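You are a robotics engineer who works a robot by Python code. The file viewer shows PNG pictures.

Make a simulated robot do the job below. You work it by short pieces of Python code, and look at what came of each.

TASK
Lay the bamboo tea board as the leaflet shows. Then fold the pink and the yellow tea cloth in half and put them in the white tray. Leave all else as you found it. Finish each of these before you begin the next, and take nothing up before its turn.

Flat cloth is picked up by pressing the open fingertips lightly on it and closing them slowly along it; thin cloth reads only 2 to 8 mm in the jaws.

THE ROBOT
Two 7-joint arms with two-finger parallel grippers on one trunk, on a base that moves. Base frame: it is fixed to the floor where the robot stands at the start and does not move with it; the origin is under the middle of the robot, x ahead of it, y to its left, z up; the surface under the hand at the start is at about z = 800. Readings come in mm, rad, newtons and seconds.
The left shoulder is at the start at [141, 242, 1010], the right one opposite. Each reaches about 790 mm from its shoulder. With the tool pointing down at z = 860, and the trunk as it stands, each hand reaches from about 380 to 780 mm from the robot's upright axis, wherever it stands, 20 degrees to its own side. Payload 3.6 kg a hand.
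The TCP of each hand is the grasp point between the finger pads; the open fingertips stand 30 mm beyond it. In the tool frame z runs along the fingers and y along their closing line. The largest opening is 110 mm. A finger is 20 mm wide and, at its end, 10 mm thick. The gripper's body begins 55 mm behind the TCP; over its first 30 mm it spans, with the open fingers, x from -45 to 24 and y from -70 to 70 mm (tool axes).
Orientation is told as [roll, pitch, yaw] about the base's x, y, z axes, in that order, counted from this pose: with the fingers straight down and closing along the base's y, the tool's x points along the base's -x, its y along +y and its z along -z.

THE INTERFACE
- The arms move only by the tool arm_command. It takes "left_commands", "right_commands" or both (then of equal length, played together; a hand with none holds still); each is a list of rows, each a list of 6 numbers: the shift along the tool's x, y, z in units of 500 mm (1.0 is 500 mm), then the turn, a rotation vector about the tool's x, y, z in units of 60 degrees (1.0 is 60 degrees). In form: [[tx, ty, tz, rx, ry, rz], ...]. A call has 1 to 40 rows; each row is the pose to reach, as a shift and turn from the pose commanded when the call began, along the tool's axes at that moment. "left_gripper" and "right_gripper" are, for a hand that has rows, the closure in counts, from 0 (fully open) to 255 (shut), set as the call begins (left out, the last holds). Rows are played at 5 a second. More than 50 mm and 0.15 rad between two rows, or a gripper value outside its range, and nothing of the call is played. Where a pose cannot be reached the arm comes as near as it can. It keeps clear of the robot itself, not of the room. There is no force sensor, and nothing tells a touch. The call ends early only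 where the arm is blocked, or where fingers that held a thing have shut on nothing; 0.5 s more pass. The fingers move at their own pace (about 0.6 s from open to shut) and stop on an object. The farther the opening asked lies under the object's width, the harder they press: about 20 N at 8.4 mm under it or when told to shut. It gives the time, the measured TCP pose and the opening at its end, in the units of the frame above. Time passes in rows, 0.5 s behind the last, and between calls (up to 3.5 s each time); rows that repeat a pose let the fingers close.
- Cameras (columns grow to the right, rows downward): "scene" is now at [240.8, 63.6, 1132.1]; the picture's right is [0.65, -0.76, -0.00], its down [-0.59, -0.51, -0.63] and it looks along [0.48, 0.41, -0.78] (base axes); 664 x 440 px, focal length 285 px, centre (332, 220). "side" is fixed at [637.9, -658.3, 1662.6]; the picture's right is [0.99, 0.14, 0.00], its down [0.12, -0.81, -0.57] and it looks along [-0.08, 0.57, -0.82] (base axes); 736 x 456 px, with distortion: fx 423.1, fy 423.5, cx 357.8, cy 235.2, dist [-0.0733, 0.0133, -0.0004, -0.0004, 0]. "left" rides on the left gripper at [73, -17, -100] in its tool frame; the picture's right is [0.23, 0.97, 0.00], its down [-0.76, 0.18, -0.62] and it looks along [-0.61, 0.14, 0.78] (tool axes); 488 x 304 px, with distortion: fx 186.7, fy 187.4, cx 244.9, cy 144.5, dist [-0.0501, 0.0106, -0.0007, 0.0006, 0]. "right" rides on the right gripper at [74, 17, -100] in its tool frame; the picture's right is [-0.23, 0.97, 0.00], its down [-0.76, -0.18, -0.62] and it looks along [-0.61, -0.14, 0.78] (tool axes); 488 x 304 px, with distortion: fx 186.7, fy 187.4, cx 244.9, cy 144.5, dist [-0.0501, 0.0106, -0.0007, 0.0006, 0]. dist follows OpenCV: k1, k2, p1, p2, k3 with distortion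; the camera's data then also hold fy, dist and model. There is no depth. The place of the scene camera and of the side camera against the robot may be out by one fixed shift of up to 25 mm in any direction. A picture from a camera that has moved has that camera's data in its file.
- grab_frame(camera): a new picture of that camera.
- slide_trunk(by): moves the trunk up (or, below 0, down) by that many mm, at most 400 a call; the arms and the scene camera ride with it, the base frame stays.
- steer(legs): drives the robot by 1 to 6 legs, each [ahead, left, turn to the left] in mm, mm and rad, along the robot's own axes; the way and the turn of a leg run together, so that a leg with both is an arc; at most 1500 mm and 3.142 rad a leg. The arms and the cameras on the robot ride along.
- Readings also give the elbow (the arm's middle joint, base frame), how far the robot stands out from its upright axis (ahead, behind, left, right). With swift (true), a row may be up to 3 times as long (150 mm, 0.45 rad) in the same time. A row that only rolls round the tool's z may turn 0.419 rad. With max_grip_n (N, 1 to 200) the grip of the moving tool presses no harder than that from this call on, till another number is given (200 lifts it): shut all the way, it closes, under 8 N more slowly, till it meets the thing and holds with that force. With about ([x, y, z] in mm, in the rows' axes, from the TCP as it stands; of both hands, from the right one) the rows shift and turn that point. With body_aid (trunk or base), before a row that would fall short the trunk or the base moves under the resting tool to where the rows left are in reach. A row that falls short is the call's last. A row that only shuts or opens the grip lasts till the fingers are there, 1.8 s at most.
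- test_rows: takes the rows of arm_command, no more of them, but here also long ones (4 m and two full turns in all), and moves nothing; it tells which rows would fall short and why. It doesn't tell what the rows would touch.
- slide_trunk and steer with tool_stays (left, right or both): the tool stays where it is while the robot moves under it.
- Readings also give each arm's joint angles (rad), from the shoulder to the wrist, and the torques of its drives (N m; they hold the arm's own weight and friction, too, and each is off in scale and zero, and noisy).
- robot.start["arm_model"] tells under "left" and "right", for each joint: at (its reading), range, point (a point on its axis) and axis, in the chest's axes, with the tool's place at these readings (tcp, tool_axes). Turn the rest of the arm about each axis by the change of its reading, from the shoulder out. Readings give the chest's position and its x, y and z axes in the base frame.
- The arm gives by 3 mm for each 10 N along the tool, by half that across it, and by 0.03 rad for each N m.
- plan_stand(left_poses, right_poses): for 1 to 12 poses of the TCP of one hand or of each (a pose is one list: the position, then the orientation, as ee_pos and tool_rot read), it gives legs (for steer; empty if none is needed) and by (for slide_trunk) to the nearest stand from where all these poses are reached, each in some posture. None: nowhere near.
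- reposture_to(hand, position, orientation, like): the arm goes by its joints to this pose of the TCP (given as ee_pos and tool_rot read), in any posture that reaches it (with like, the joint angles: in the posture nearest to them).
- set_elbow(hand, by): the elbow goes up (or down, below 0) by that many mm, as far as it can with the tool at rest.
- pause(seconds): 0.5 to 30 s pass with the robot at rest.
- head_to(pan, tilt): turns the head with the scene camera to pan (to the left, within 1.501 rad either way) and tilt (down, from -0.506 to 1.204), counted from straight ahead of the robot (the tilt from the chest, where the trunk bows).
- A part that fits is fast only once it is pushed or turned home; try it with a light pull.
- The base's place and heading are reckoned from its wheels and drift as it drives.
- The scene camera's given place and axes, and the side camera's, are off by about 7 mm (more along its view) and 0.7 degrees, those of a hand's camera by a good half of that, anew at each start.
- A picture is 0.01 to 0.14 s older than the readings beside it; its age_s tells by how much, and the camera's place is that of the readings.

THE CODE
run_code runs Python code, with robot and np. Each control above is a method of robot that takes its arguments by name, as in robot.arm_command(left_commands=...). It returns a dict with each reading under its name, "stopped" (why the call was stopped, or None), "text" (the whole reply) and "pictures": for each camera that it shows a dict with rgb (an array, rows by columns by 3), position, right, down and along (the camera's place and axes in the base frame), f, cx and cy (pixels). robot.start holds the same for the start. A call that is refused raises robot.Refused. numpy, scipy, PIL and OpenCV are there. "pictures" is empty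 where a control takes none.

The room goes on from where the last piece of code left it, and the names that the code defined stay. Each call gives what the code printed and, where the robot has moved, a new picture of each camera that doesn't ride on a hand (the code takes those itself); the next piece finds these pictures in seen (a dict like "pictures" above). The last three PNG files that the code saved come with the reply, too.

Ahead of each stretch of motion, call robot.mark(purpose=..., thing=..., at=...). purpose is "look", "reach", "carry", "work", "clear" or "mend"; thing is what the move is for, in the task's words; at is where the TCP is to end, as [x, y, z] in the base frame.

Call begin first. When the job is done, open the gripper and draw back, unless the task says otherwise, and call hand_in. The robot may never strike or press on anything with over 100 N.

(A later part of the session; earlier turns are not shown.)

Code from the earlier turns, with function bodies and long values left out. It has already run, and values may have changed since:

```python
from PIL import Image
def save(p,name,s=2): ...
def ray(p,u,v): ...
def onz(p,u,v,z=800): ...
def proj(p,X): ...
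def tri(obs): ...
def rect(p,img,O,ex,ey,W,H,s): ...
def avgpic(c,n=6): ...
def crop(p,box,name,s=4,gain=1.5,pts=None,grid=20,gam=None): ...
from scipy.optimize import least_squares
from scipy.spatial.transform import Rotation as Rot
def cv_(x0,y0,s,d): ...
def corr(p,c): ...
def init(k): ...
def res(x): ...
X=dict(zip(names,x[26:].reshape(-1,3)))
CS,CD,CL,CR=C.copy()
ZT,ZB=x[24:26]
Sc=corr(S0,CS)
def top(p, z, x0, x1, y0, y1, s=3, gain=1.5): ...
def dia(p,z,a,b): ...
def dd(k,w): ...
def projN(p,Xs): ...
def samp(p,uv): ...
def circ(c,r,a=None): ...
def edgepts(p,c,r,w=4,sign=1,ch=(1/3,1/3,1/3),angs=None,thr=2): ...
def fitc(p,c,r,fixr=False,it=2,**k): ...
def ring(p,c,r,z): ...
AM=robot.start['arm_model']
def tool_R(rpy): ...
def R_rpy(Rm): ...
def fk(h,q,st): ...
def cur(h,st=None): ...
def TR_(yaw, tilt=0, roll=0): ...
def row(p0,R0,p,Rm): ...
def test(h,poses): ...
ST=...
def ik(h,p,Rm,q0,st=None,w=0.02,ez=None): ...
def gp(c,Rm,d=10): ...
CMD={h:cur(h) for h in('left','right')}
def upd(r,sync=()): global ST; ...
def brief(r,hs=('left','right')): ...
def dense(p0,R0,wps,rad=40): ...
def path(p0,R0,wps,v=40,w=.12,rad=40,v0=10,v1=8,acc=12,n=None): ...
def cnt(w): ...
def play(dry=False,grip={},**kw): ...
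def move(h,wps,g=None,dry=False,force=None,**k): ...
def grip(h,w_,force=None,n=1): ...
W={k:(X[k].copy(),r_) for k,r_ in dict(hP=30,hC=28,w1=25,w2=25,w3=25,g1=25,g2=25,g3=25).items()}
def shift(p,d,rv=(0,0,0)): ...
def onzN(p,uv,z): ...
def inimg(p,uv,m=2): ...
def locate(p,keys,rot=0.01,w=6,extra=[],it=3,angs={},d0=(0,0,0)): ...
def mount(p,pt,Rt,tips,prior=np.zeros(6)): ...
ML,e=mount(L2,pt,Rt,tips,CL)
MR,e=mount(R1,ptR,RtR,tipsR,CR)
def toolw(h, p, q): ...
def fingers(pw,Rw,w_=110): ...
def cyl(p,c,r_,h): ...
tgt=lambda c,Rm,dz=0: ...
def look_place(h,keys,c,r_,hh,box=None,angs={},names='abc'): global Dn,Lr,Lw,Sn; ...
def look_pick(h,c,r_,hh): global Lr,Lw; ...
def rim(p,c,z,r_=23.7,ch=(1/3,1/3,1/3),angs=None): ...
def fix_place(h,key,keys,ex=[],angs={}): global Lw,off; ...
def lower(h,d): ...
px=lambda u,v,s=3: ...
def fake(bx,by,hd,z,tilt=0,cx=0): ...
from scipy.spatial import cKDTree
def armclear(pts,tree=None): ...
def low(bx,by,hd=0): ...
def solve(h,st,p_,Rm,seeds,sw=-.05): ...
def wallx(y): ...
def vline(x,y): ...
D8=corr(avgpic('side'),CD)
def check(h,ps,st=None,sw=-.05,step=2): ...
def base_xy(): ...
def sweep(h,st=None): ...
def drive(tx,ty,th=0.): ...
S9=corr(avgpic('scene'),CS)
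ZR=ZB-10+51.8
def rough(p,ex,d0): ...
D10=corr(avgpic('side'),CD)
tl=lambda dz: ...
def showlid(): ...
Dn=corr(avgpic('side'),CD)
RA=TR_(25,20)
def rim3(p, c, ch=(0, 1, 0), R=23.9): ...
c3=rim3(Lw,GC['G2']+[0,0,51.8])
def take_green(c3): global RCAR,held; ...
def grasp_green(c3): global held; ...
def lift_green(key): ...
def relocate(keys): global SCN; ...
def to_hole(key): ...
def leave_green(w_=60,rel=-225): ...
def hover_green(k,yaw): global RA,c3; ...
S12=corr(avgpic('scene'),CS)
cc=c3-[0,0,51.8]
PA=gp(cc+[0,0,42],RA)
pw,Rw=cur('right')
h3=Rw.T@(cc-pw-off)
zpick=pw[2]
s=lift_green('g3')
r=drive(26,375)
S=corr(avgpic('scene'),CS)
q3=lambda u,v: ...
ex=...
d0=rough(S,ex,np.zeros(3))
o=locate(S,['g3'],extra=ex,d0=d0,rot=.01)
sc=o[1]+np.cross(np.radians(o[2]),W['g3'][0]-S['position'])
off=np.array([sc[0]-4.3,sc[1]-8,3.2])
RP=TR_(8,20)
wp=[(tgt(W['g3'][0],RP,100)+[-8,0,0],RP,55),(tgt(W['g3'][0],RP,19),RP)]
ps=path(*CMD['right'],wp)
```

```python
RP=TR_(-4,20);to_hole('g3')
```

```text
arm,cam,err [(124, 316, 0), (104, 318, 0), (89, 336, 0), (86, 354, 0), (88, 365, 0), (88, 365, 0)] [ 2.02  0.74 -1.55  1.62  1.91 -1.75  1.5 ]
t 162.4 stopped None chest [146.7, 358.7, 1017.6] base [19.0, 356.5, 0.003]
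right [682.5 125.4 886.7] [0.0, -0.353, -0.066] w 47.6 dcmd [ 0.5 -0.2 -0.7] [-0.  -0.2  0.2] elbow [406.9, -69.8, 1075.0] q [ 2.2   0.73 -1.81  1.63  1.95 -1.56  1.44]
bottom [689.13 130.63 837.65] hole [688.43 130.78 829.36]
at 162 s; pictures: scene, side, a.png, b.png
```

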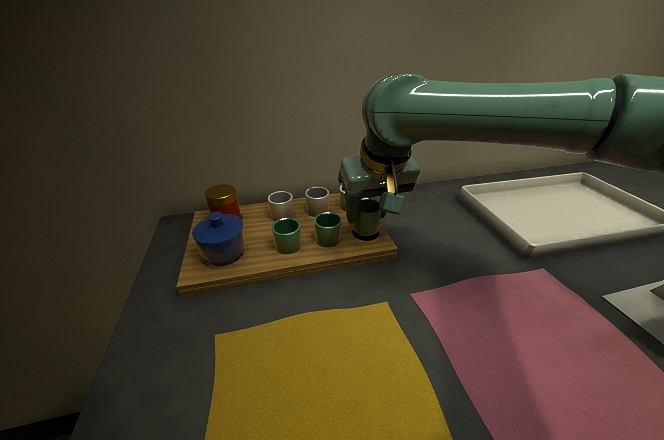

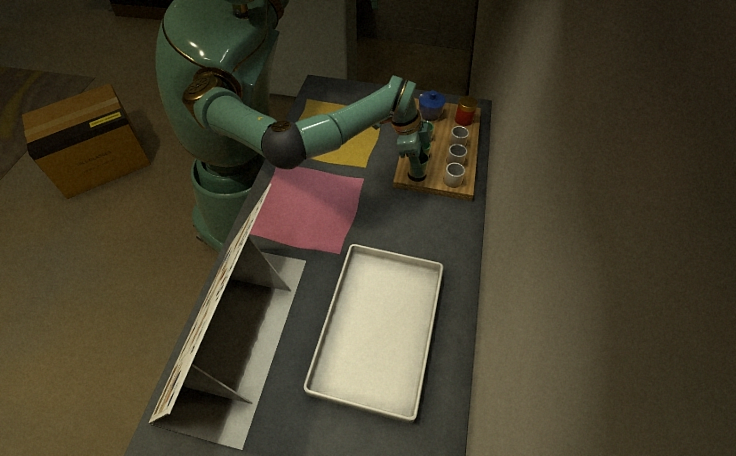

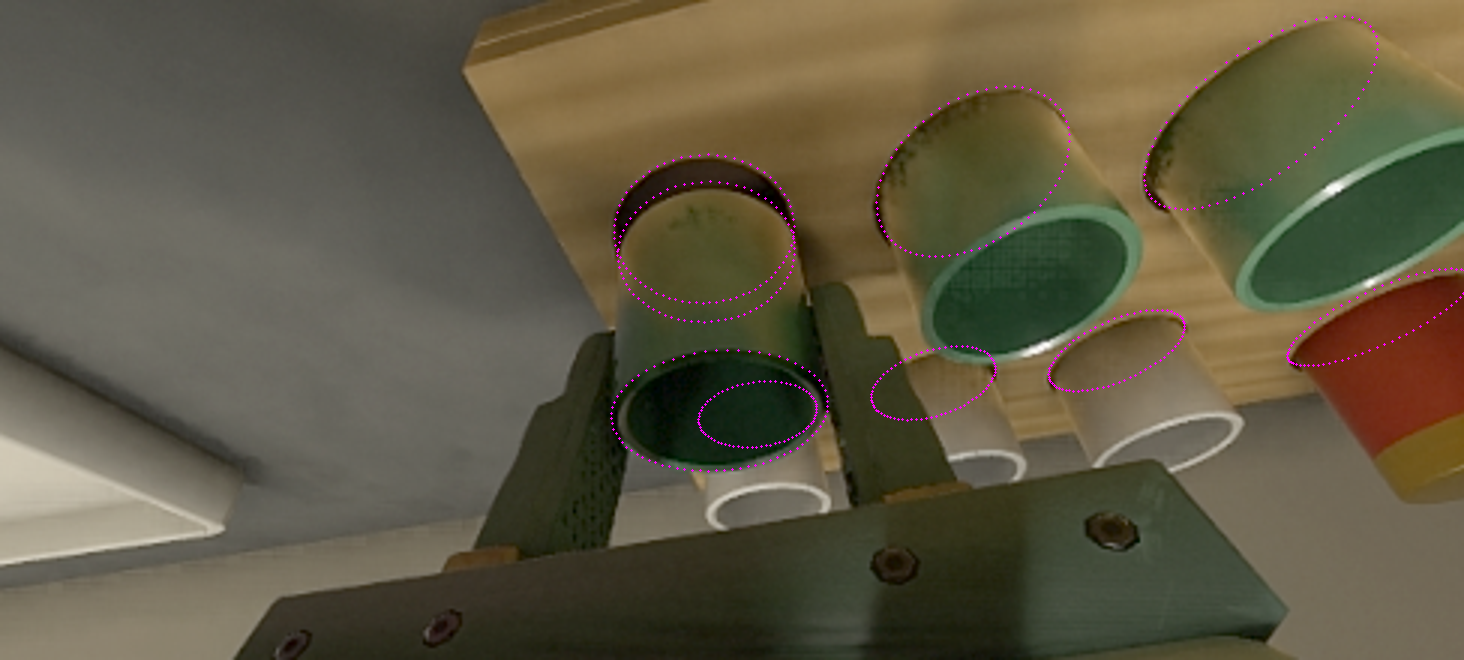

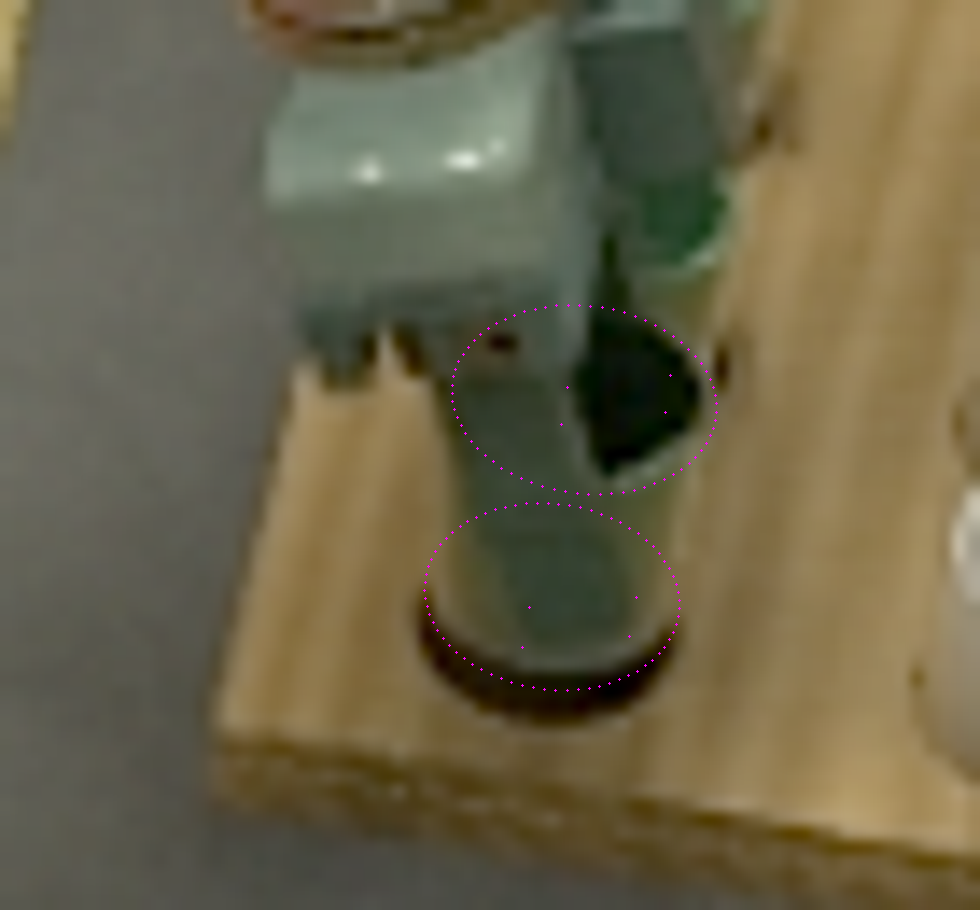

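```python
tq=np.array(ST['right_joint torques'])
lower('right',np.array([0,-.2,zpick+13.6-cur('right')[0][2]]));print(np.array(ST['right_joint torques'])-tq)
look_place('right',[],W['g3'][0],24,51.8)
D13=Dn
Image.fromarray(top(D10,ZT+1.5,230,800,-520,480,s=1.4,gain=1.6)).save('c.png')
```

```text
t 163.3 stopped None chest [146.8, 358.6, 1017.5] base [19.0, 356.5, 0.003]
right [681.7 125.3 868.3] [0.0, -0.353, -0.066] w 47.6 dcmd [-0.3 -0.1 -0.4] [-0.  -0.2  0.2] elbow [409.1, -72.1, 1066.0] q [ 2.17  0.74 -1.81  1.64  1.9  -1.53  1.44]
[ 0.31  0.74  0.16  0.59 -0.1   0.09  0.02]
bottom [688.33 130.53 819.25] hole [688.43 130.78 829.36]
at 163 s; pictures: scene, side, a.png, b.png, c.png
```

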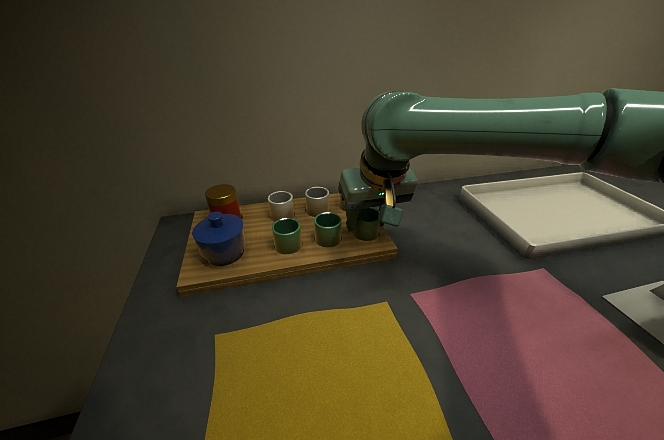

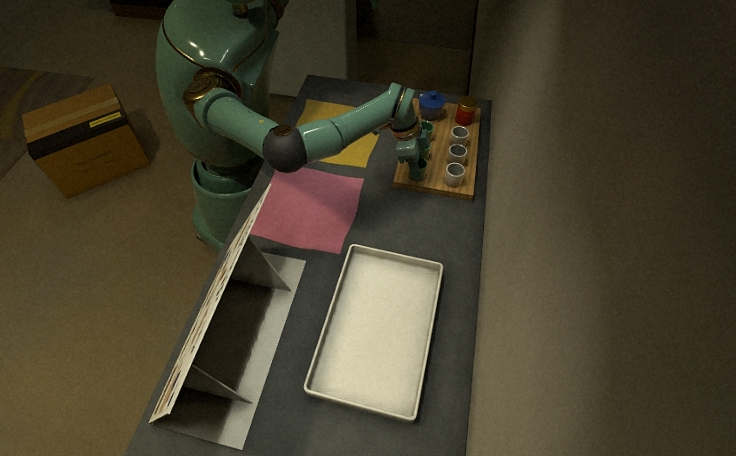

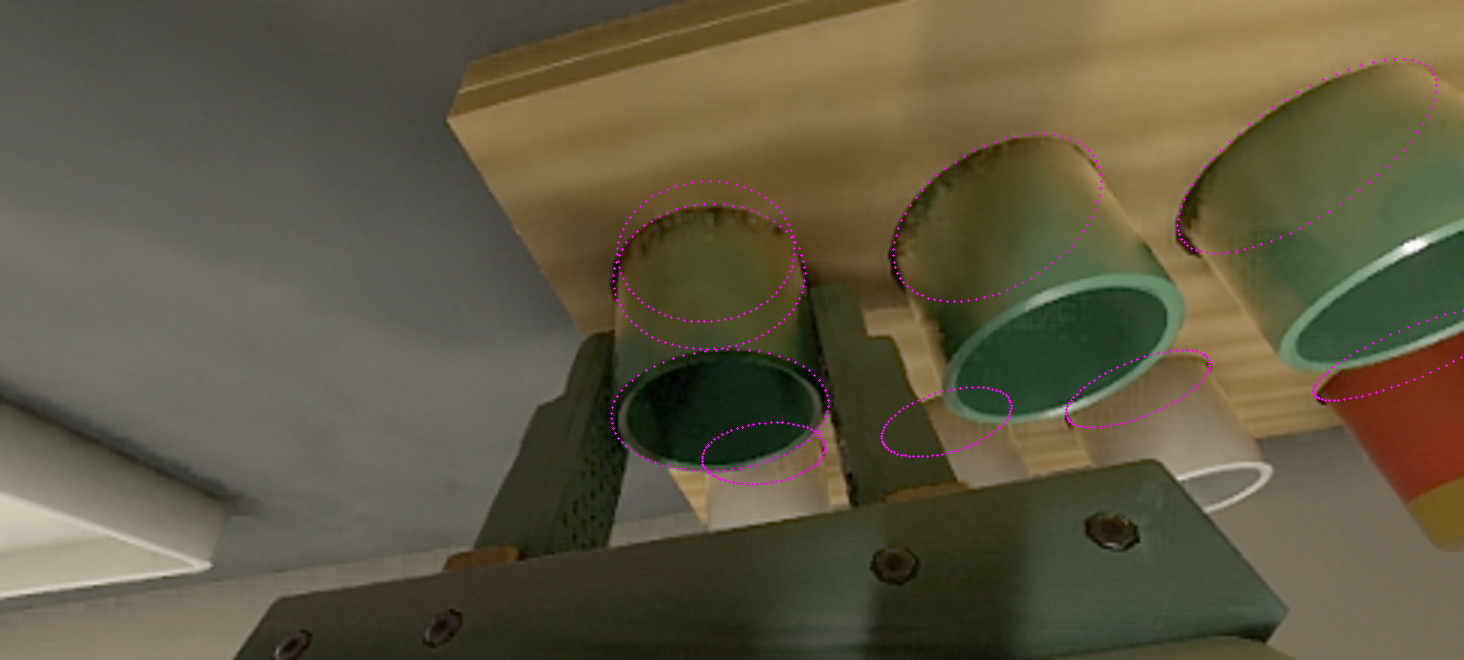

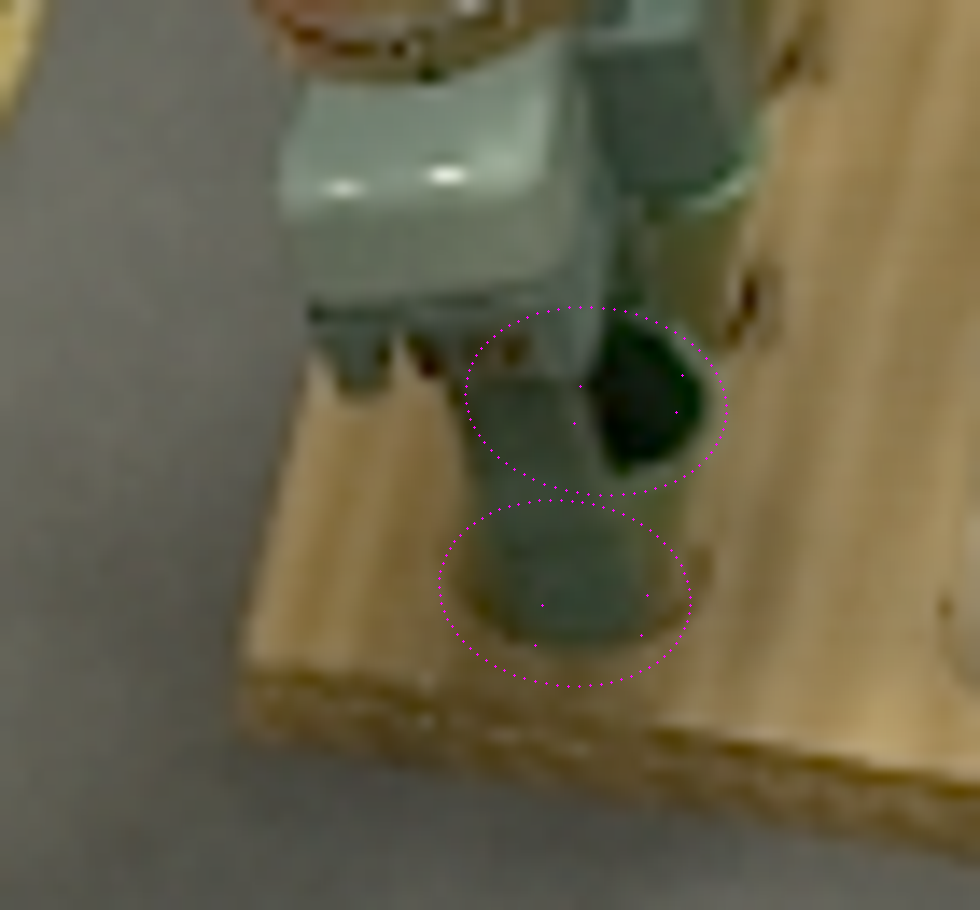

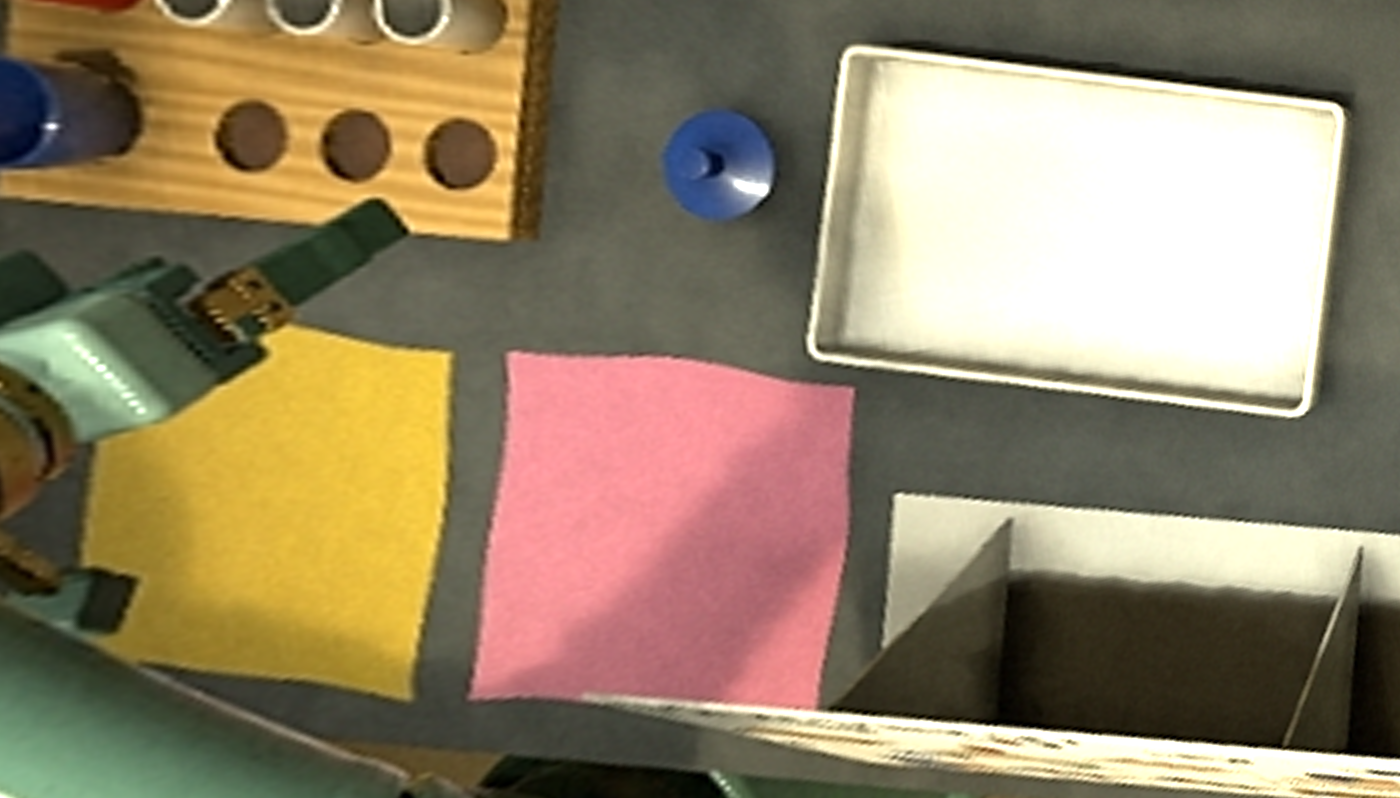

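```python
LF=np.array([[408,-160,1070],[372,-577,1070],[222,-566,805],[256,-147,805]],float)
_u,_v=np.meshgrid(np.linspace(0,1,60),np.linspace(0,1,45))
LFP=((LF[0]+(LF[1]-LF[0])*_u[...,None])*(1-_v[...,None])+(LF[3]+(LF[2]-LF[3])*_u[...,None])*_v[...,None]).reshape(-1,3);LT=cKDTree(LFP)
GB=np.array([[x,y,z] for x in(-45,26) for y in(-72,0,72) for z in(-55,-115)]+[[x,y,z] for x in(60,100) for y in(-40,40) for z in(-85,-130)]+[[75,0,-165]],float)
def clear2(pts,Rm):
    c=[]
    for i,r_ in [(1,55),(2,52),(3,52),(4,48),(5,56),(6,0)]:
        c.append(LT.query(np.linspace(pts[i],pts[i+1],8))[0].min()-r_)
    c.append(LT.query(pts[5])[0]-60);c.append(LT.query(pts[-1]+GB@Rm.T)[0].min())
    return min(c)
def ik3(h,p,Rm,q0,st,q3):
    rg=np.array(AM[h]['range']);q0=np.array(q0,float)
    def f(q):
        pts,Rq=fk(h,q,st)
        return np.r_[(pts[-1]-p)/10,Rot.from_matrix(Rq.T@Rm).as_rotvec()*30,(q-q0)*.01,(q[2]-q3)*.5]
    s=least_squares(f,np.clip(q0,rg[:,0]+.05,rg[:,1]-.05),bounds=(rg[:,0]+.04,rg[:,1]-.04),max_nfev=40)
    pts,Rq=fk(h,s.x,st);return s.x,float(np.linalg.norm(s.fun[:6])*10),pts
def HR(h,az,roll=0,lean=0):
    # closing line along azimuth az; camera on the outer side; roll: fingertips swing toward az; lean: wrist outward
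    s=1 if h=='right' else -1
    return Rot.from_euler('z',az,degrees=True).as_matrix()@Rot.from_euler('y',-roll,degrees=True).as_matrix()@TR_(90*s,lean)
TC=np.array([636,-301,0.]);TA=-6.5;tu=np.array([np.cos(np.radians(TA)),np.sin(np.radians(TA)),0]);tv=np.array([-tu[1],tu[0],0])
def tip2tcp(t,Rm): return np.array(t,float)-30*Rm[:,2]
import time;t0=time.time()
for by in(-300,-380):
  st=low(-4+.085*by,by,-5)
  for h,q3 in(('right',-2.0),('right',-2.4),('left',-1.3),('left',-1.9)):
    for roll,lean in((10,0),(25,0),(25,15)):
        q=[2.3,.6,q3,1.3,2,-1.4,0];out=[]
        for u_,z in((90,925),(30,865),(-25,825),(-50,828)):
            Rm=HR(h,TA,roll,lean);p_=tip2tcp(TC+tu*u_+tv*(90 if h=='left' else -90)+[0,0,z],Rm)
            q,e,pts=ik3(h,p_,Rm,q,st,q3);out.append((int(clear2(pts,Rm)),round(e)))
        print(by,h,q3,roll,lean,out,q,pts[3].round())
print(time.time()-t0)
```

```text
-300 right -2.0 10 0 [(-43, 16), (-22, 0), (-13, 0), (0, 0)] [ 2.3   0.19 -2.    1.48  2.24 -1.44  0.07] [ 379. -611. 1116.]
-300 right -2.0 25 0 [(-7, 0), (-3, 0), (-5, 0), (-2, 0)] [ 2.32  0.24 -2.    1.73  1.85 -1.37  0.37] [ 374. -625. 1121.]
-300 right -2.0 25 15 [(2, 0), (16, 0), (7, 0), (2, 0)] [ 2.3   0.42 -2.    1.84  1.69 -1.06  0.2 ] [ 359. -679. 1109.]
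-300 right -2.4 10 0 [(-43, 16), (14, 0), (32, 0), (40, 0)] [ 2.56  0.   -2.4   1.48  2.55 -1.07 -0.23] [ 353. -557. 1180.]
-300 right -2.4 25 0 [(24, 0), (44, 0), (25, 0), (13, 0)] [ 2.63  0.01 -2.4   1.73  2.04 -0.87  0.18] [ 340. -558. 1199.]
-300 right -2.4 25 15 [(34, 0), (42, 0), (23, 0), (12, 0)] [ 2.6   0.2  -2.4   1.84  1.82 -0.6   0.09] [ 338. -618. 1190.]
-300 left -1.3 10 0 [(-2, 0), (81, 0), (96, 0), (82, 0)] [ 1.8   0.56 -1.3   1.66  2.05 -2.1   0.17] [421.  46. 985.]
-300 left -1.3 25 0 [(75, 0), (91, 0), (70, 0), (47, 0)] [ 1.74  0.65 -1.3   1.92  1.73 -1.96  0.24] [408.  72. 972.]
-300 left -1.3 25 15 [(101, 0), (115, 0), (81, 0), (58, 0)] [ 1.73  0.81 -1.3   1.94  1.7  -1.55 -0.08] [382. 114. 974.]
-300 left -1.9 10 0 [(0, 0), (86, 0), (83, 0), (71, 0)] [ 2.23  0.55 -1.9   1.66  2.13 -1.55 -0.06] [ 412.   44. 1088.]
-300 left -1.9 25 0 [(84, 0), (82, 0), (57, 0), (40, 0)] [ 2.23  0.64 -1.9   1.92  1.75 -1.45  0.16] [ 402.   70. 1083.]
-300 left -1.9 25 15 [(113, 0), (109, 0), (81, 0), (58, 0)] [ 2.2   0.8  -1.9   1.94  1.73 -1.12 -0.14] [ 379.  112. 1068.]
-380 right -2.0 10 0 [(-42, 43), (-43, 0), (-15, 0), (-4, 0)] [ 2.28 -0.06 -2.    1.24  2.33 -1.46  0.08] [ 379. -614. 1109.]
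-380 right -2.0 25 0 [(-40, 1), (-7, 0), (-4, 0), (0, 0)] [ 2.32 -0.02 -2.    1.51  1.94 -1.36  0.37] [ 376. -626. 1120.]
-380 right -2.0 25 15 [(-1, 0), (24, 0), (18, 0), (12, 0)] [ 2.3   0.16 -2.    1.67  1.75 -1.04  0.27] [ 373. -683. 1116.]
-380 right -2.4 10 0 [(-42, 43), (-30, 0), (13, 0), (27, 0)] [ 2.52 -0.23 -2.4   1.24  2.73 -1.14 -0.23] [ 348. -565. 1162.]
-380 right -2.4 25 0 [(-35, 2), (25, 0), (18, 0), (7, 0)] [ 2.63 -0.24 -2.4   1.51  2.27 -0.88  0.11] [ 330. -560. 1188.]
-380 right -2.4 25 15 [(14, 0), (36, 0), (23, 0), (12, 0)] [ 2.61 -0.07 -2.4   1.67  2.02 -0.55  0.07] [ 337. -614. 1193.]
-380 left -1.3 10 0 [(-23, 0), (45, 0), (72, 0), (68, 0)] [ 1.8   0.77 -1.3   1.71  2.06 -2.04 -0.01] [384.  23. 989.]
-380 left -1.3 25 0 [(41, 0), (73, 0), (58, 0), (42, 0)] [ 1.75  0.88 -1.3   1.96  1.73 -1.83  0.02] [361.  52. 980.]
-380 left -1.3 25 15 [(59, 0), (93, 0), (81, 0), (58, 0)] [ 1.73  1.02 -1.3   1.93  1.78 -1.46 -0.32] [331.  83. 983.]
-380 left -1.9 10 0 [(-15, 0), (59, 0), (65, 0), (55, 0)] [ 2.23  0.76 -1.9   1.71  2.11 -1.58 -0.2 ] [ 377.   22. 1077.]
-380 left -1.9 25 0 [(58, 0), (63, 0), (46, 0), (30, 0)] [ 2.22  0.87 -1.9   1.96  1.73 -1.42 -0.04] [ 357.   51. 1068.]
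-380 left -1.9 25 15 [(77, 0), (91, 0), (75, 0), (58, 0)] [ 2.21  1.01 -1.9   1.93  1.82 -1.13 -0.4 ] [ 330.   82. 1055.]
1.9524965286254883
at 163 s; pictures: none, as the robot has not moved
```

```python
def edge(y): return 251.5+.085*y
res_=[]
PTH=((88,922),(30,868),(-20,835),(-45,838))
t0=time.time()
for kind,z,dist in(('low',1016,250),('low',1016,215),('up',1150,200),('up',1220,200),('up',1280,200),('up',1220,240)):
  for by in(-150,-230,-310,-480):
    for hd in(-5,10):
      bx=edge(by)-dist;st=low(bx,by,hd) if kind=='low' else fake(bx,by,hd,z)
      best={}
      for h,q3s in(('right',(-2.0,-2.4)),('left',(-1.35,))):
        for q3 in q3s:
          for roll,lean in((15,0),(25,0),(25,12)):
            q=[2.1,.4,q3,1.3,2,-1.2,0];cs=[];es=[]
            for u_,zz in PTH:
                Rm=HR(h,TA,roll+(8 if u_>50 else 0),lean);p_=tip2tcp(TC+tu*u_+tv*(90 if h=='left' else -90)+[0,0,zz],Rm)
                q,e,pts=ik3(h,p_,Rm,q,st,q3);cs.append(int(clear2(pts,Rm)));es.append(e)
            sc=min(cs)-5*max(es)
            if h not in best or sc>best[h][0]: best[h]=(round(sc),q3,roll,lean,cs)
      res_.append((min(best['left'][0],best['right'][0]),kind,z,dist,by,hd,best['right'],best['left']))
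for x_ in sorted(res_,key=lambda a:-a[0])[:22]: print(x_)
print(time.time()-t0)
```

```text
(42, 'low', 1016, 215, -230, -5, (42, -2.4, 15, 0, [44, 42, 48, 52]), (81, -1.35, 15, 0, [121, 131, 106, 81]))
(41, 'low', 1016, 215, -480, 10, (46, -2.0, 25, 12, [68, 71, 70, 46]), (41, -1.35, 25, 12, [41, 61, 57, 45]))
(38, 'low', 1016, 250, -230, -5, (38, -2.4, 15, 0, [38, 41, 41, 40]), (80, -1.35, 15, 0, [98, 113, 96, 80]))
(37, 'low', 1016, 215, -150, -5, (37, -2.4, 15, 0, [46, 41, 38, 37]), (81, -1.35, 15, 0, [134, 135, 106, 81]))
(35, 'low', 1016, 215, -310, -5, (35, -2.4, 15, 0, [35, 37, 49, 54]), (79, -1.35, 15, 0, [82, 92, 97, 79]))
(34, 'up', 1150, 200, -150, -5, (34, -2.4, 15, 0, [55, 51, 40, 34]), (54, -1.35, 25, 12, [76, 90, 76, 54]))
(31, 'low', 1016, 215, -480, -5, (31, -2.0, 25, 12, [32, 41, 36, 31]), (36, -1.35, 25, 12, [36, 52, 59, 46]))
(28, 'low', 1016, 250, -310, 10, (28, -2.4, 25, 12, [31, 28, 28, 35]), (54, -1.35, 25, 12, [77, 89, 77, 54]))
(27, 'low', 1016, 250, -150, -5, (27, -2.4, 15, 0, [44, 39, 28, 27]), (81, -1.35, 15, 0, [89, 115, 100, 81]))
(23, 'up', 1220, 200, -230, -5, (23, -2.4, 25, 0, [81, 63, 33, 23]), (53, -1.35, 25, 12, [83, 78, 65, 53]))
(21, 'up', 1220, 200, -310, -5, (21, -2.4, 25, 12, [65, 55, 30, 21]), (47, -1.35, 25, 12, [71, 67, 57, 47]))
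(20, 'low', 1016, 250, -310, -5, (20, -2.4, 25, 0, [45, 48, 32, 20]), (71, -1.35, 15, 0, [72, 90, 87, 71]))
(20, 'up', 1220, 200, -150, -5, (42, -2.4, 15, 0, [70, 65, 49, 42]), (20, -1.35, 25, 12, [72, 78, 69, 54]))
(18, 'up', 1150, 200, -230, -5, (18, -2.4, 25, 0, [66, 54, 27, 18]), (54, -1.35, 25, 12, [88, 87, 73, 54]))
(18, 'up', 1150, 200, -310, -5, (18, -2.4, 25, 0, [37, 40, 25, 18]), (52, -1.35, 25, 12, [73, 75, 64, 52]))
(15, 'low', 1016, 215, -310, 10, (15, -2.4, 25, 12, [21, 17, 15, 20]), (54, -1.35, 25, 12, [108, 104, 79, 54]))
(10, 'low', 1016, 250, -230, 10, (10, -2.4, 15, 0, [23, 15, 10, 16]), (54, -1.35, 25, 12, [86, 98, 79, 54]))
(5, 'low', 1016, 250, -480, 10, (46, -2.0, 25, 12, [55, 62, 60, 46]), (5, -1.35, 25, 12, [5, 39, 47, 39]))
(1, 'low', 1016, 215, -230, 10, (1, -2.4, 25, 12, [7, 1, 3, 9]), (54, -1.35, 25, 12, [118, 112, 79, 54]))
(0, 'up', 1280, 200, -310, -5, (0, -2.4, 25, 12, [54, 52, 28, 21]), (41, -1.35, 25, 12, [68, 58, 48, 41]))
(-18, 'low', 1016, 215, -150, 10, (-18, -2.4, 15, 0, [7, -6, -18, -14]), (54, -1.35, 25, 12, [117, 115, 79, 54]))
(-26, 'low', 1016, 250, -150, 10, (-12, -2.4, 15, 0, [18, 7, -7, -12]), (-26, -1.35, 25, 12, [97, 98, 79, 54]))
35.884135484695435
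at 163 s; pictures: none, as the robot has not moved
```

```python
def outline(p,ch,z=807):
    im=top(p,z,230,660,-180,480,s=2,gain=1).astype(float);return im
SCN9=locate(S9,['hP','g1','g2','g3'],w=12,it=4,rot=.02)[0]
ims=[top(p,807,240,620,-160,470,s=2,gain=1.5) for p in (Sc,D8)]
Image.fromarray(np.vstack(ims)).save('a.png')
PU=np.array([np.cos(np.radians(-6.2)),np.sin(np.radians(-6.2)),0]);PV=np.array([-PU[1],PU[0],0])
PCn=(X['pNL']+X['pFR'])/2;print(PCn)
tips={'right':PCn-90*PU-1.5*PV,'left':PCn+100*PU-1.5*PV}
for bx,by,hd in((-60,230,-30),(-70,200,-35),(-50,250,-25)):
    st=low(bx,by,hd)
    for h,q3 in(('right',-1.8),('right',-2.3),('left',-1.35)):
        for z in(807,960):
            Rm=HR(h,-96.2);p_=tip2tcp([*tips[h][:2],z],Rm)
            q,e,pts=ik3(h,p_,Rm,[2.2,.8,q3,1.8,2.3,-1.8,1.5 if h=='right' else -1.2],st,q3);print(bx,by,hd,h,z,q,round(e,1),pts[3].round(),int(clear2(pts,Rm)))
```

```text
[411.19   8.01 807.15]
-60 230 -30 right 807 [ 2.21  0.2  -1.8   1.94  2.25 -1.57  1.73] 0.0 [ 184. -229. 1094.] 79
-60 230 -30 right 960 [ 2.65  0.2  -1.8   1.79  2.77 -1.67  1.52] 0.0 [ 129. -197. 1213.] 102
-60 230 -30 right 807 [ 2.6   0.03 -2.17  1.94  2.44 -1.05  1.35] 0.1 [ 168. -163. 1195.] 95
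-60 230 -30 right 960 [ 2.74  0.17 -1.9   1.79  2.82 -1.56  1.41] 0.1 [ 117. -181. 1233.] 102
-60 230 -30 left 807 [ 1.81  0.33 -1.35  1.4   2.19 -2.16 -0.93] 0.0 [482. 281. 984.] 131
-60 230 -30 left 960 [ 2.14  0.26 -1.35  1.22  2.63 -2.44 -0.78] 0.0 [ 469.  266. 1083.] 105
-70 200 -35 right 807 [ 2.23 -0.02 -1.8   1.77  2.29 -1.53  1.66] 0.0 [ 171. -220. 1100.] 87
-70 200 -35 right 960 [ 2.67 -0.02 -1.79  1.61  2.82 -1.64  1.45] 0.0 [ 116. -184. 1218.] 102
-70 200 -35 right 807 [ 2.73 -0.26 -2.23  1.77  2.75 -0.93  1.08] 0.2 [ 143. -118. 1211.] 95
-70 200 -35 right 960 [ 2.67 -0.02 -1.79  1.61  2.82 -1.64  1.45] 0.1 [ 116. -184. 1218.] 102
-70 200 -35 left 807 [ 1.8   0.59 -1.35  1.61  2.22 -2.15 -0.89] 0.0 [494. 282. 984.] 131
-70 200 -35 left 960 [ 2.13  0.52 -1.35  1.45  2.69 -2.48 -0.7 ] 0.0 [ 485.  266. 1078.] 105
-50 250 -25 right 807 [ 2.2   0.4  -1.8   2.1   2.22 -1.6   1.8 ] 0.0 [ 196. -237. 1087.] 71
-50 250 -25 right 960 [ 2.65  0.39 -1.8   1.94  2.75 -1.71  1.61] 0.0 [ 142. -209. 1204.] 102
-50 250 -25 right 807 [ 2.65  0.18 -2.26  2.1   2.37 -1.    1.39] 0.0 [ 180. -163. 1205.] 95
-50 250 -25 right 960 [ 2.83  0.33 -2.01  1.94  2.82 -1.52  1.39] 0.1 [ 119. -181. 1243.] 102
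-50 250 -25 left 807 [ 1.82  0.09 -1.35  1.19  2.15 -2.15 -1.  ] 0.0 [463. 278. 986.] 131
-50 250 -25 left 960 [ 2.15  0.02 -1.35  0.98  2.57 -2.41 -0.89] 0.0 [ 445.  263. 1089.] 105
at 163 s; pictures: a.png
```

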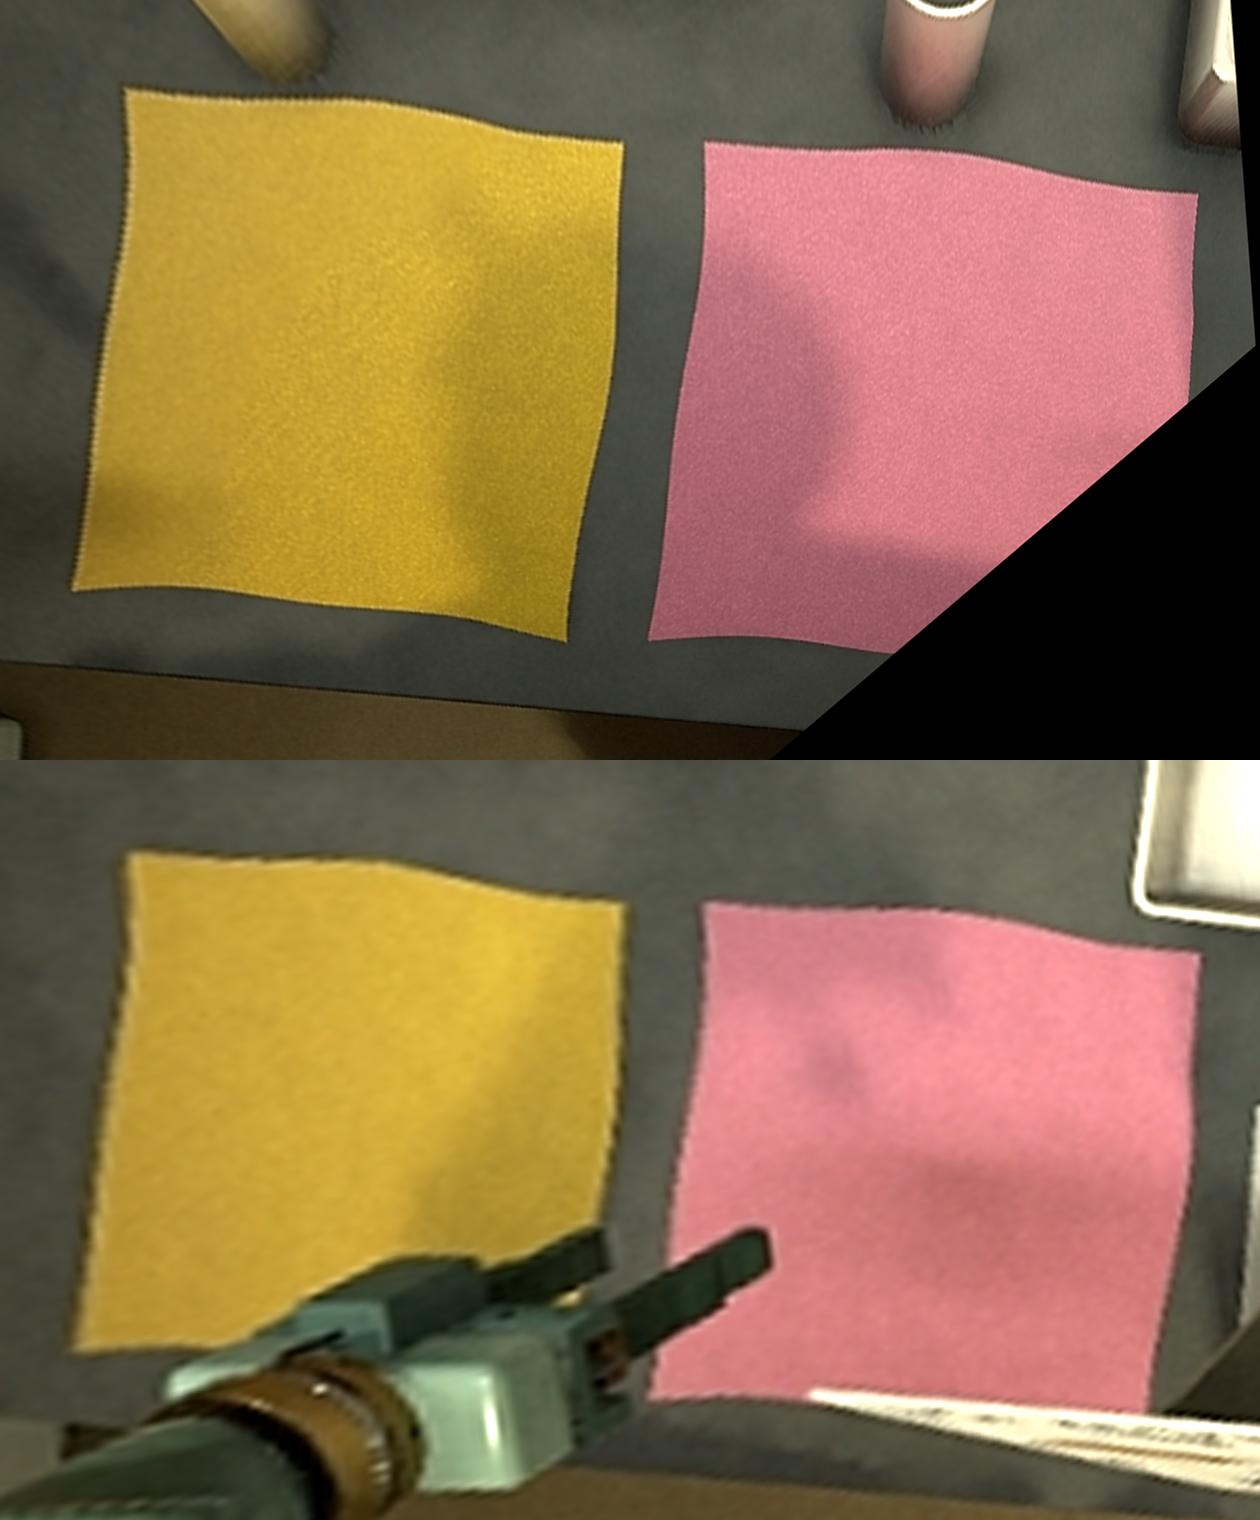

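```python
DR=np.array([6.4,13.8,0]);DH=0.  # world = told + DR near the work
def Rz(a): return Rot.from_euler('z',a,degrees=True).as_matrix()
def heading():
    ax=np.array(ST['chest axes'])[1];return np.degrees(np.arctan2(-ax[0],ax[1]))
def to_here(p,Rm,stand):
    b=np.r_[base_xy(),0];Rr=Rz(heading()-stand[2]);return Rr@(np.array(p)-[stand[0],stand[1],0])+b,Rr@Rm
def sync2(a,b_,**k):
    n=max(len(path(*CMD['left'],a,**k)),len(path(*CMD['right'],b_,**k)))
    return path(*CMD['left'],a,n=n,**k),path(*CMD['right'],b_,n=n,**k)
def sim(h,ps,st=None,q=None,q3=None,step=2,DRv=None):
    st=st or ST;q=np.array(ST[h+'_joint angles']) if q is None else q;q3=q[2] if q3 is None else q3;out=[];DRv=DR if DRv is None else DRv;qs=[]
    for p_,Rm in ps[::step]+[ps[-1]]:
        q,e,pts=ik3(h,p_,Rm,q,st,q3);out.append((int(clear2(pts+DRv,Rm)),round(e)));qs.append(q)
    qs=np.array(qs);print(h,out,'\n   end',q,'min',qs.min(0),'max',qs.max(0));return q
PINK={'right':np.array([321,17,0.]),'left':np.array([514.5,-5,0])};PAZ=-96.4
SP=(-65,215,-32)
hov={h:to_here(tip2tcp(PINK[h]+[0,0,935],HR(h,PAZ)),HR(h,PAZ),SP) for h in PINK};print(hov['left'][0],hov['right'][0])
p0=CMD['right'][0]
pr=path(*CMD['right'],[(p0-RP[:,2]*90,RP,35),hov['right']],v=45)
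pl=path(*CMD['left'],[hov['left']],v=45,w=.14);n=max(len(pl),len(pr));print(len(pl),len(pr))
sim('right',pr);sim('left',pl)
play(left=pl,right=pr,dry=True)
```

```text
[632.39 478.87 965.  ] [456.59 395.08 965.  ]
23 12
right [(49, 0), (51, 0), (86, 0), (140, 0), (204, 0), (243, 0), (250, 0)] 
   end [ 2.61  0.1  -1.81  1.76  2.71 -1.59  1.51] min [ 2.19  0.1  -1.81  1.65  1.94 -1.73  1.45] max [ 2.61  0.76 -1.81  1.86  2.71 -1.55  1.62]
left [(731, 0), (731, 0), (731, 0), (731, 0), (731, 0), (731, 0), (731, 0), (718, 0), (688, 0), (651, 0), (621, 0), (609, 0), (609, 0)] 
   end [ 2.08  0.39 -1.35  1.36  2.57 -2.4  -0.79] min [ 2.08  0.39 -1.35  1.36  2.57 -2.4  -0.79] max [ 2.21  1.39 -1.35  2.01  2.64 -2.27  1.52]
23 rows: every row is in reach
at 163 s; pictures: scene, side
```

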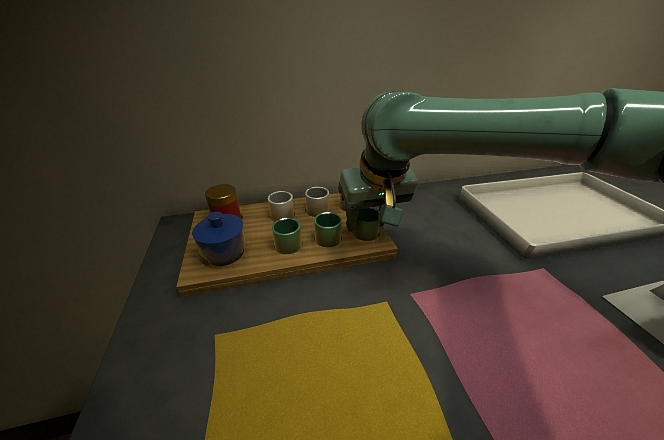

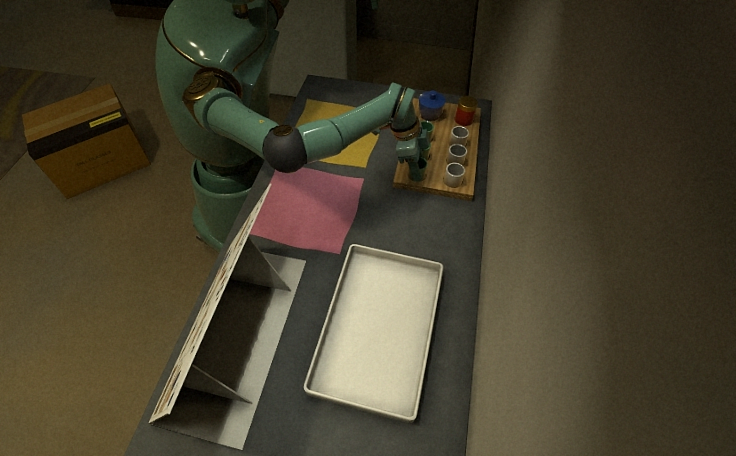

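```python
robot.mark(purpose="clear",thing="green cup",at=hov['right'][0].round().tolist())
grip('right',57)
play(left=pl,right=path(*CMD['right'],[(p0-RP[:,2]*90,RP,35),hov['right']],v=45,n=17),grip={'left':50})
Dn=corr(avgpic('side'),CD)
pts=np.vstack([ring(Dn,W[k][0],24,ZR) for k in('w1','w2','w3','g1','g2','g3')]+[ring(Dn,W['hC'][0],27,ZB-10+74),ring(Dn,W['hP'][0],38.5,884)])
crop(Dn,(385,80,495,205),'a.png',9,gam=.6,grid=0,pts=pts)
```

```text
t 163.9 stopped None chest [146.6, 358.7, 1017.6] base [19.0, 356.5, 0.003]
right [682.2 124.5 869. ] [0.0, -0.353, -0.066] w 57.7 dcmd [ 0.2 -0.9  0.3] [-0.  -0.2  0.2] elbow [407.8, -72.0, 1065.9] q [ 2.17  0.74 -1.81  1.64  1.91 -1.53  1.44]
t 168.8 stopped None chest [146.5, 358.6, 1017.7] base [19.0, 356.5, 0.003]
left [632.5 478.5 964.8] [0.002, -0.002, -2.695] w 49.7 dcmd [ 0.1 -0.4 -0.2] [-0.2  0.1  0. ] elbow [460.1, 692.0, 1063.1] q [ 2.06  0.39 -1.33  1.36  2.57 -2.42 -0.77]
right [456.3 395.  965.1] [0.0, -0.003, 0.442] w 57.7 dcmd [-0.3 -0.1  0.1] [ 0.1 -0.2 -0.2] elbow [430.1, 106.9, 1178.2] q [ 2.48  0.12 -1.68  1.76  2.65 -1.73  1.66]
at 169 s; pictures: scene, side, a.png
```

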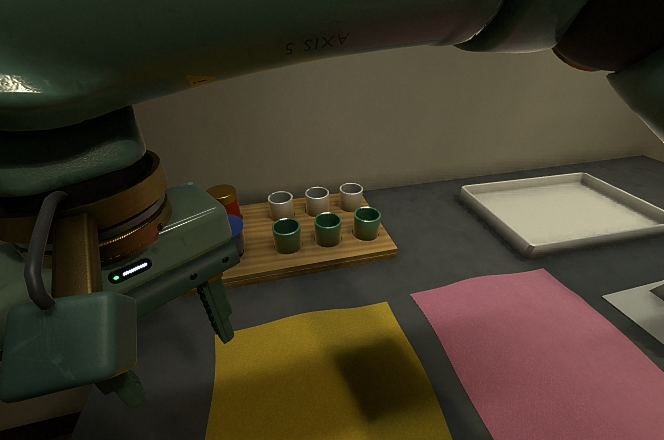

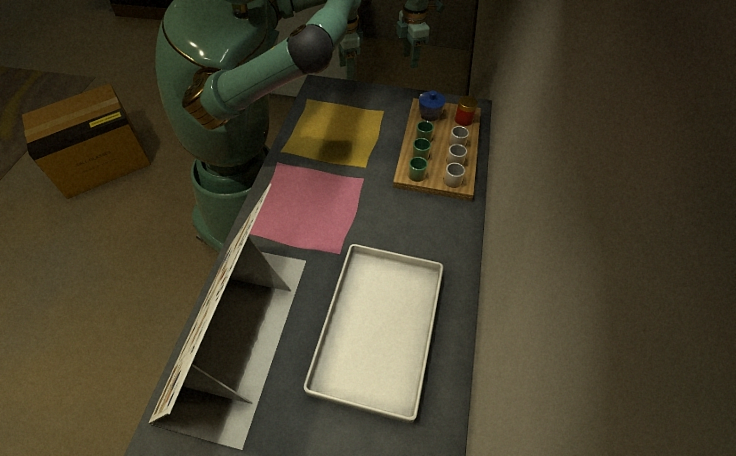

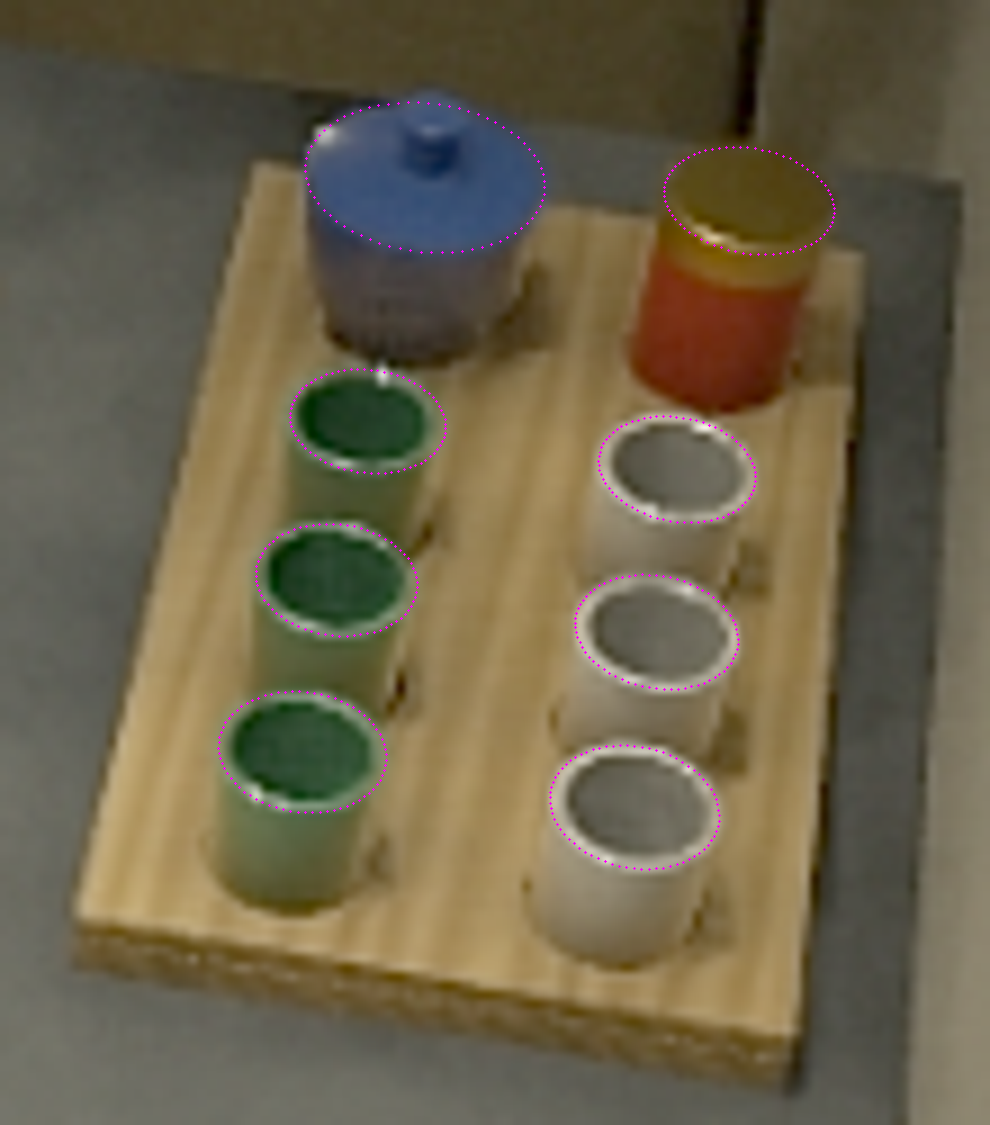

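```python
def leg_to(stand):
    b=base_xy();h=heading();d=(Rz(-h)@[stand[0]-DR[0]-b[0],stand[1]-DR[1]-b[1],0])[:2];th=np.radians(stand[2]-h)
    if abs(th)<.012: return [float(d[0]),float(d[1]),0.]
    V=np.array([[np.sin(th),-(1-np.cos(th))],[1-np.cos(th),np.sin(th)]])/th
    v=np.linalg.solve(V,d);return [float(v[0]),float(v[1]),float(th)]
def arc_check(leg):
    b=np.r_[base_xy(),0];h=heading();out={k:[] for k in CMD};ed=[]
    for t in np.linspace(0,1,15):
        th=leg[2]*t;V=np.eye(2) if abs(th)<1e-6 else np.array([[np.sin(th),-(1-np.cos(th))],[1-np.cos(th),np.sin(th)]])/th
        bb=b+Rz(h)@np.r_[V@np.array(leg[:2])*t,0]+DR;Rr=Rz(np.degrees(th))
        for k in CMD:
            pts,Rm=fk(k,ST[k+'_joint angles'],ST);out[k].append(int(clear2((pts-b)@Rr.T+bb,Rr@Rm)))
        cs=[bb+Rz(h+np.degrees(th))@[335,s*290,0] for s in(1,-1)];ed.append((int(edge(bb[1])-bb[0]),int(max(c[0]-edge(c[1]) for c in cs))))
    print(out,'\n edge dist, base inset',ed)
leg=leg_to(SP);print(leg);arc_check(leg)
robot.mark(purpose="reach",thing="pink tea cloth",at=[321,17,965])
r=upd(robot.steer(legs=[leg]),sync=['left','right']);brief(r);print(base_xy()+DR[:2],heading())
Lr=avgpic('left');Rr_=avgpic('right');Lc=corr(Lr,ML);Rcc=corr(Rr_,MR)
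PTS=[X[k] for k in('pNL','pFL','pFR','yFR','yNR','bNR','trFL')]
crop(Lc,(0,0,488,220),'a.png',3,gam=.7,grid=0,pts=projN(shift(Lc,DR),PTS));crop(Rcc,(0,0,488,220),'b.png',3,gam=.7,grid=0,pts=projN(shift(Rcc,DR),PTS))
```

```text
[-48.88957910654246, -179.9954904058922, -0.5580053606798521]
{'left': [609, 574, 539, 503, 467, 431, 395, 359, 323, 286, 250, 213, 177, 140, 103], 'right': [238, 215, 192, 171, 151, 134, 123, 118, 120, 124, 127, 130, 138, 123, 99]} 
 edge dist, base inset [(252, 106), (255, 93), (258, 78), (262, 83), (266, 90), (271, 96), (276, 100), (282, 104), (288, 106), (294, 107), (302, 107), (309, 106), (317, 104), (325, 101), (334, 97)]
t 171.0 stopped None chest [35.9, 136.6, 1017.5] base [-68.0, 200.3, -0.54]
left [514.2 -10.8 965. ] [0.004, 0.0, 3.049] w 49.7 dcmd [0. 0. 0.] [0. 0. 0.] elbow [477.0, 262.0, 1062.0] q [ 2.06  0.39 -1.33  1.36  2.57 -2.42 -0.77]
right [320.2   7.9 965. ] [0.0, -0.004, -0.1] w 57.7 dcmd [0. 0. 0.] [0. 0. 0.] elbow [149.0, -224.9, 1176.9] q [ 2.48  0.12 -1.68  1.76  2.65 -1.73  1.66]
[-62.66 213.56] -31.038437138114507
at 171 s; pictures: scene, side, a.png, b.png
```

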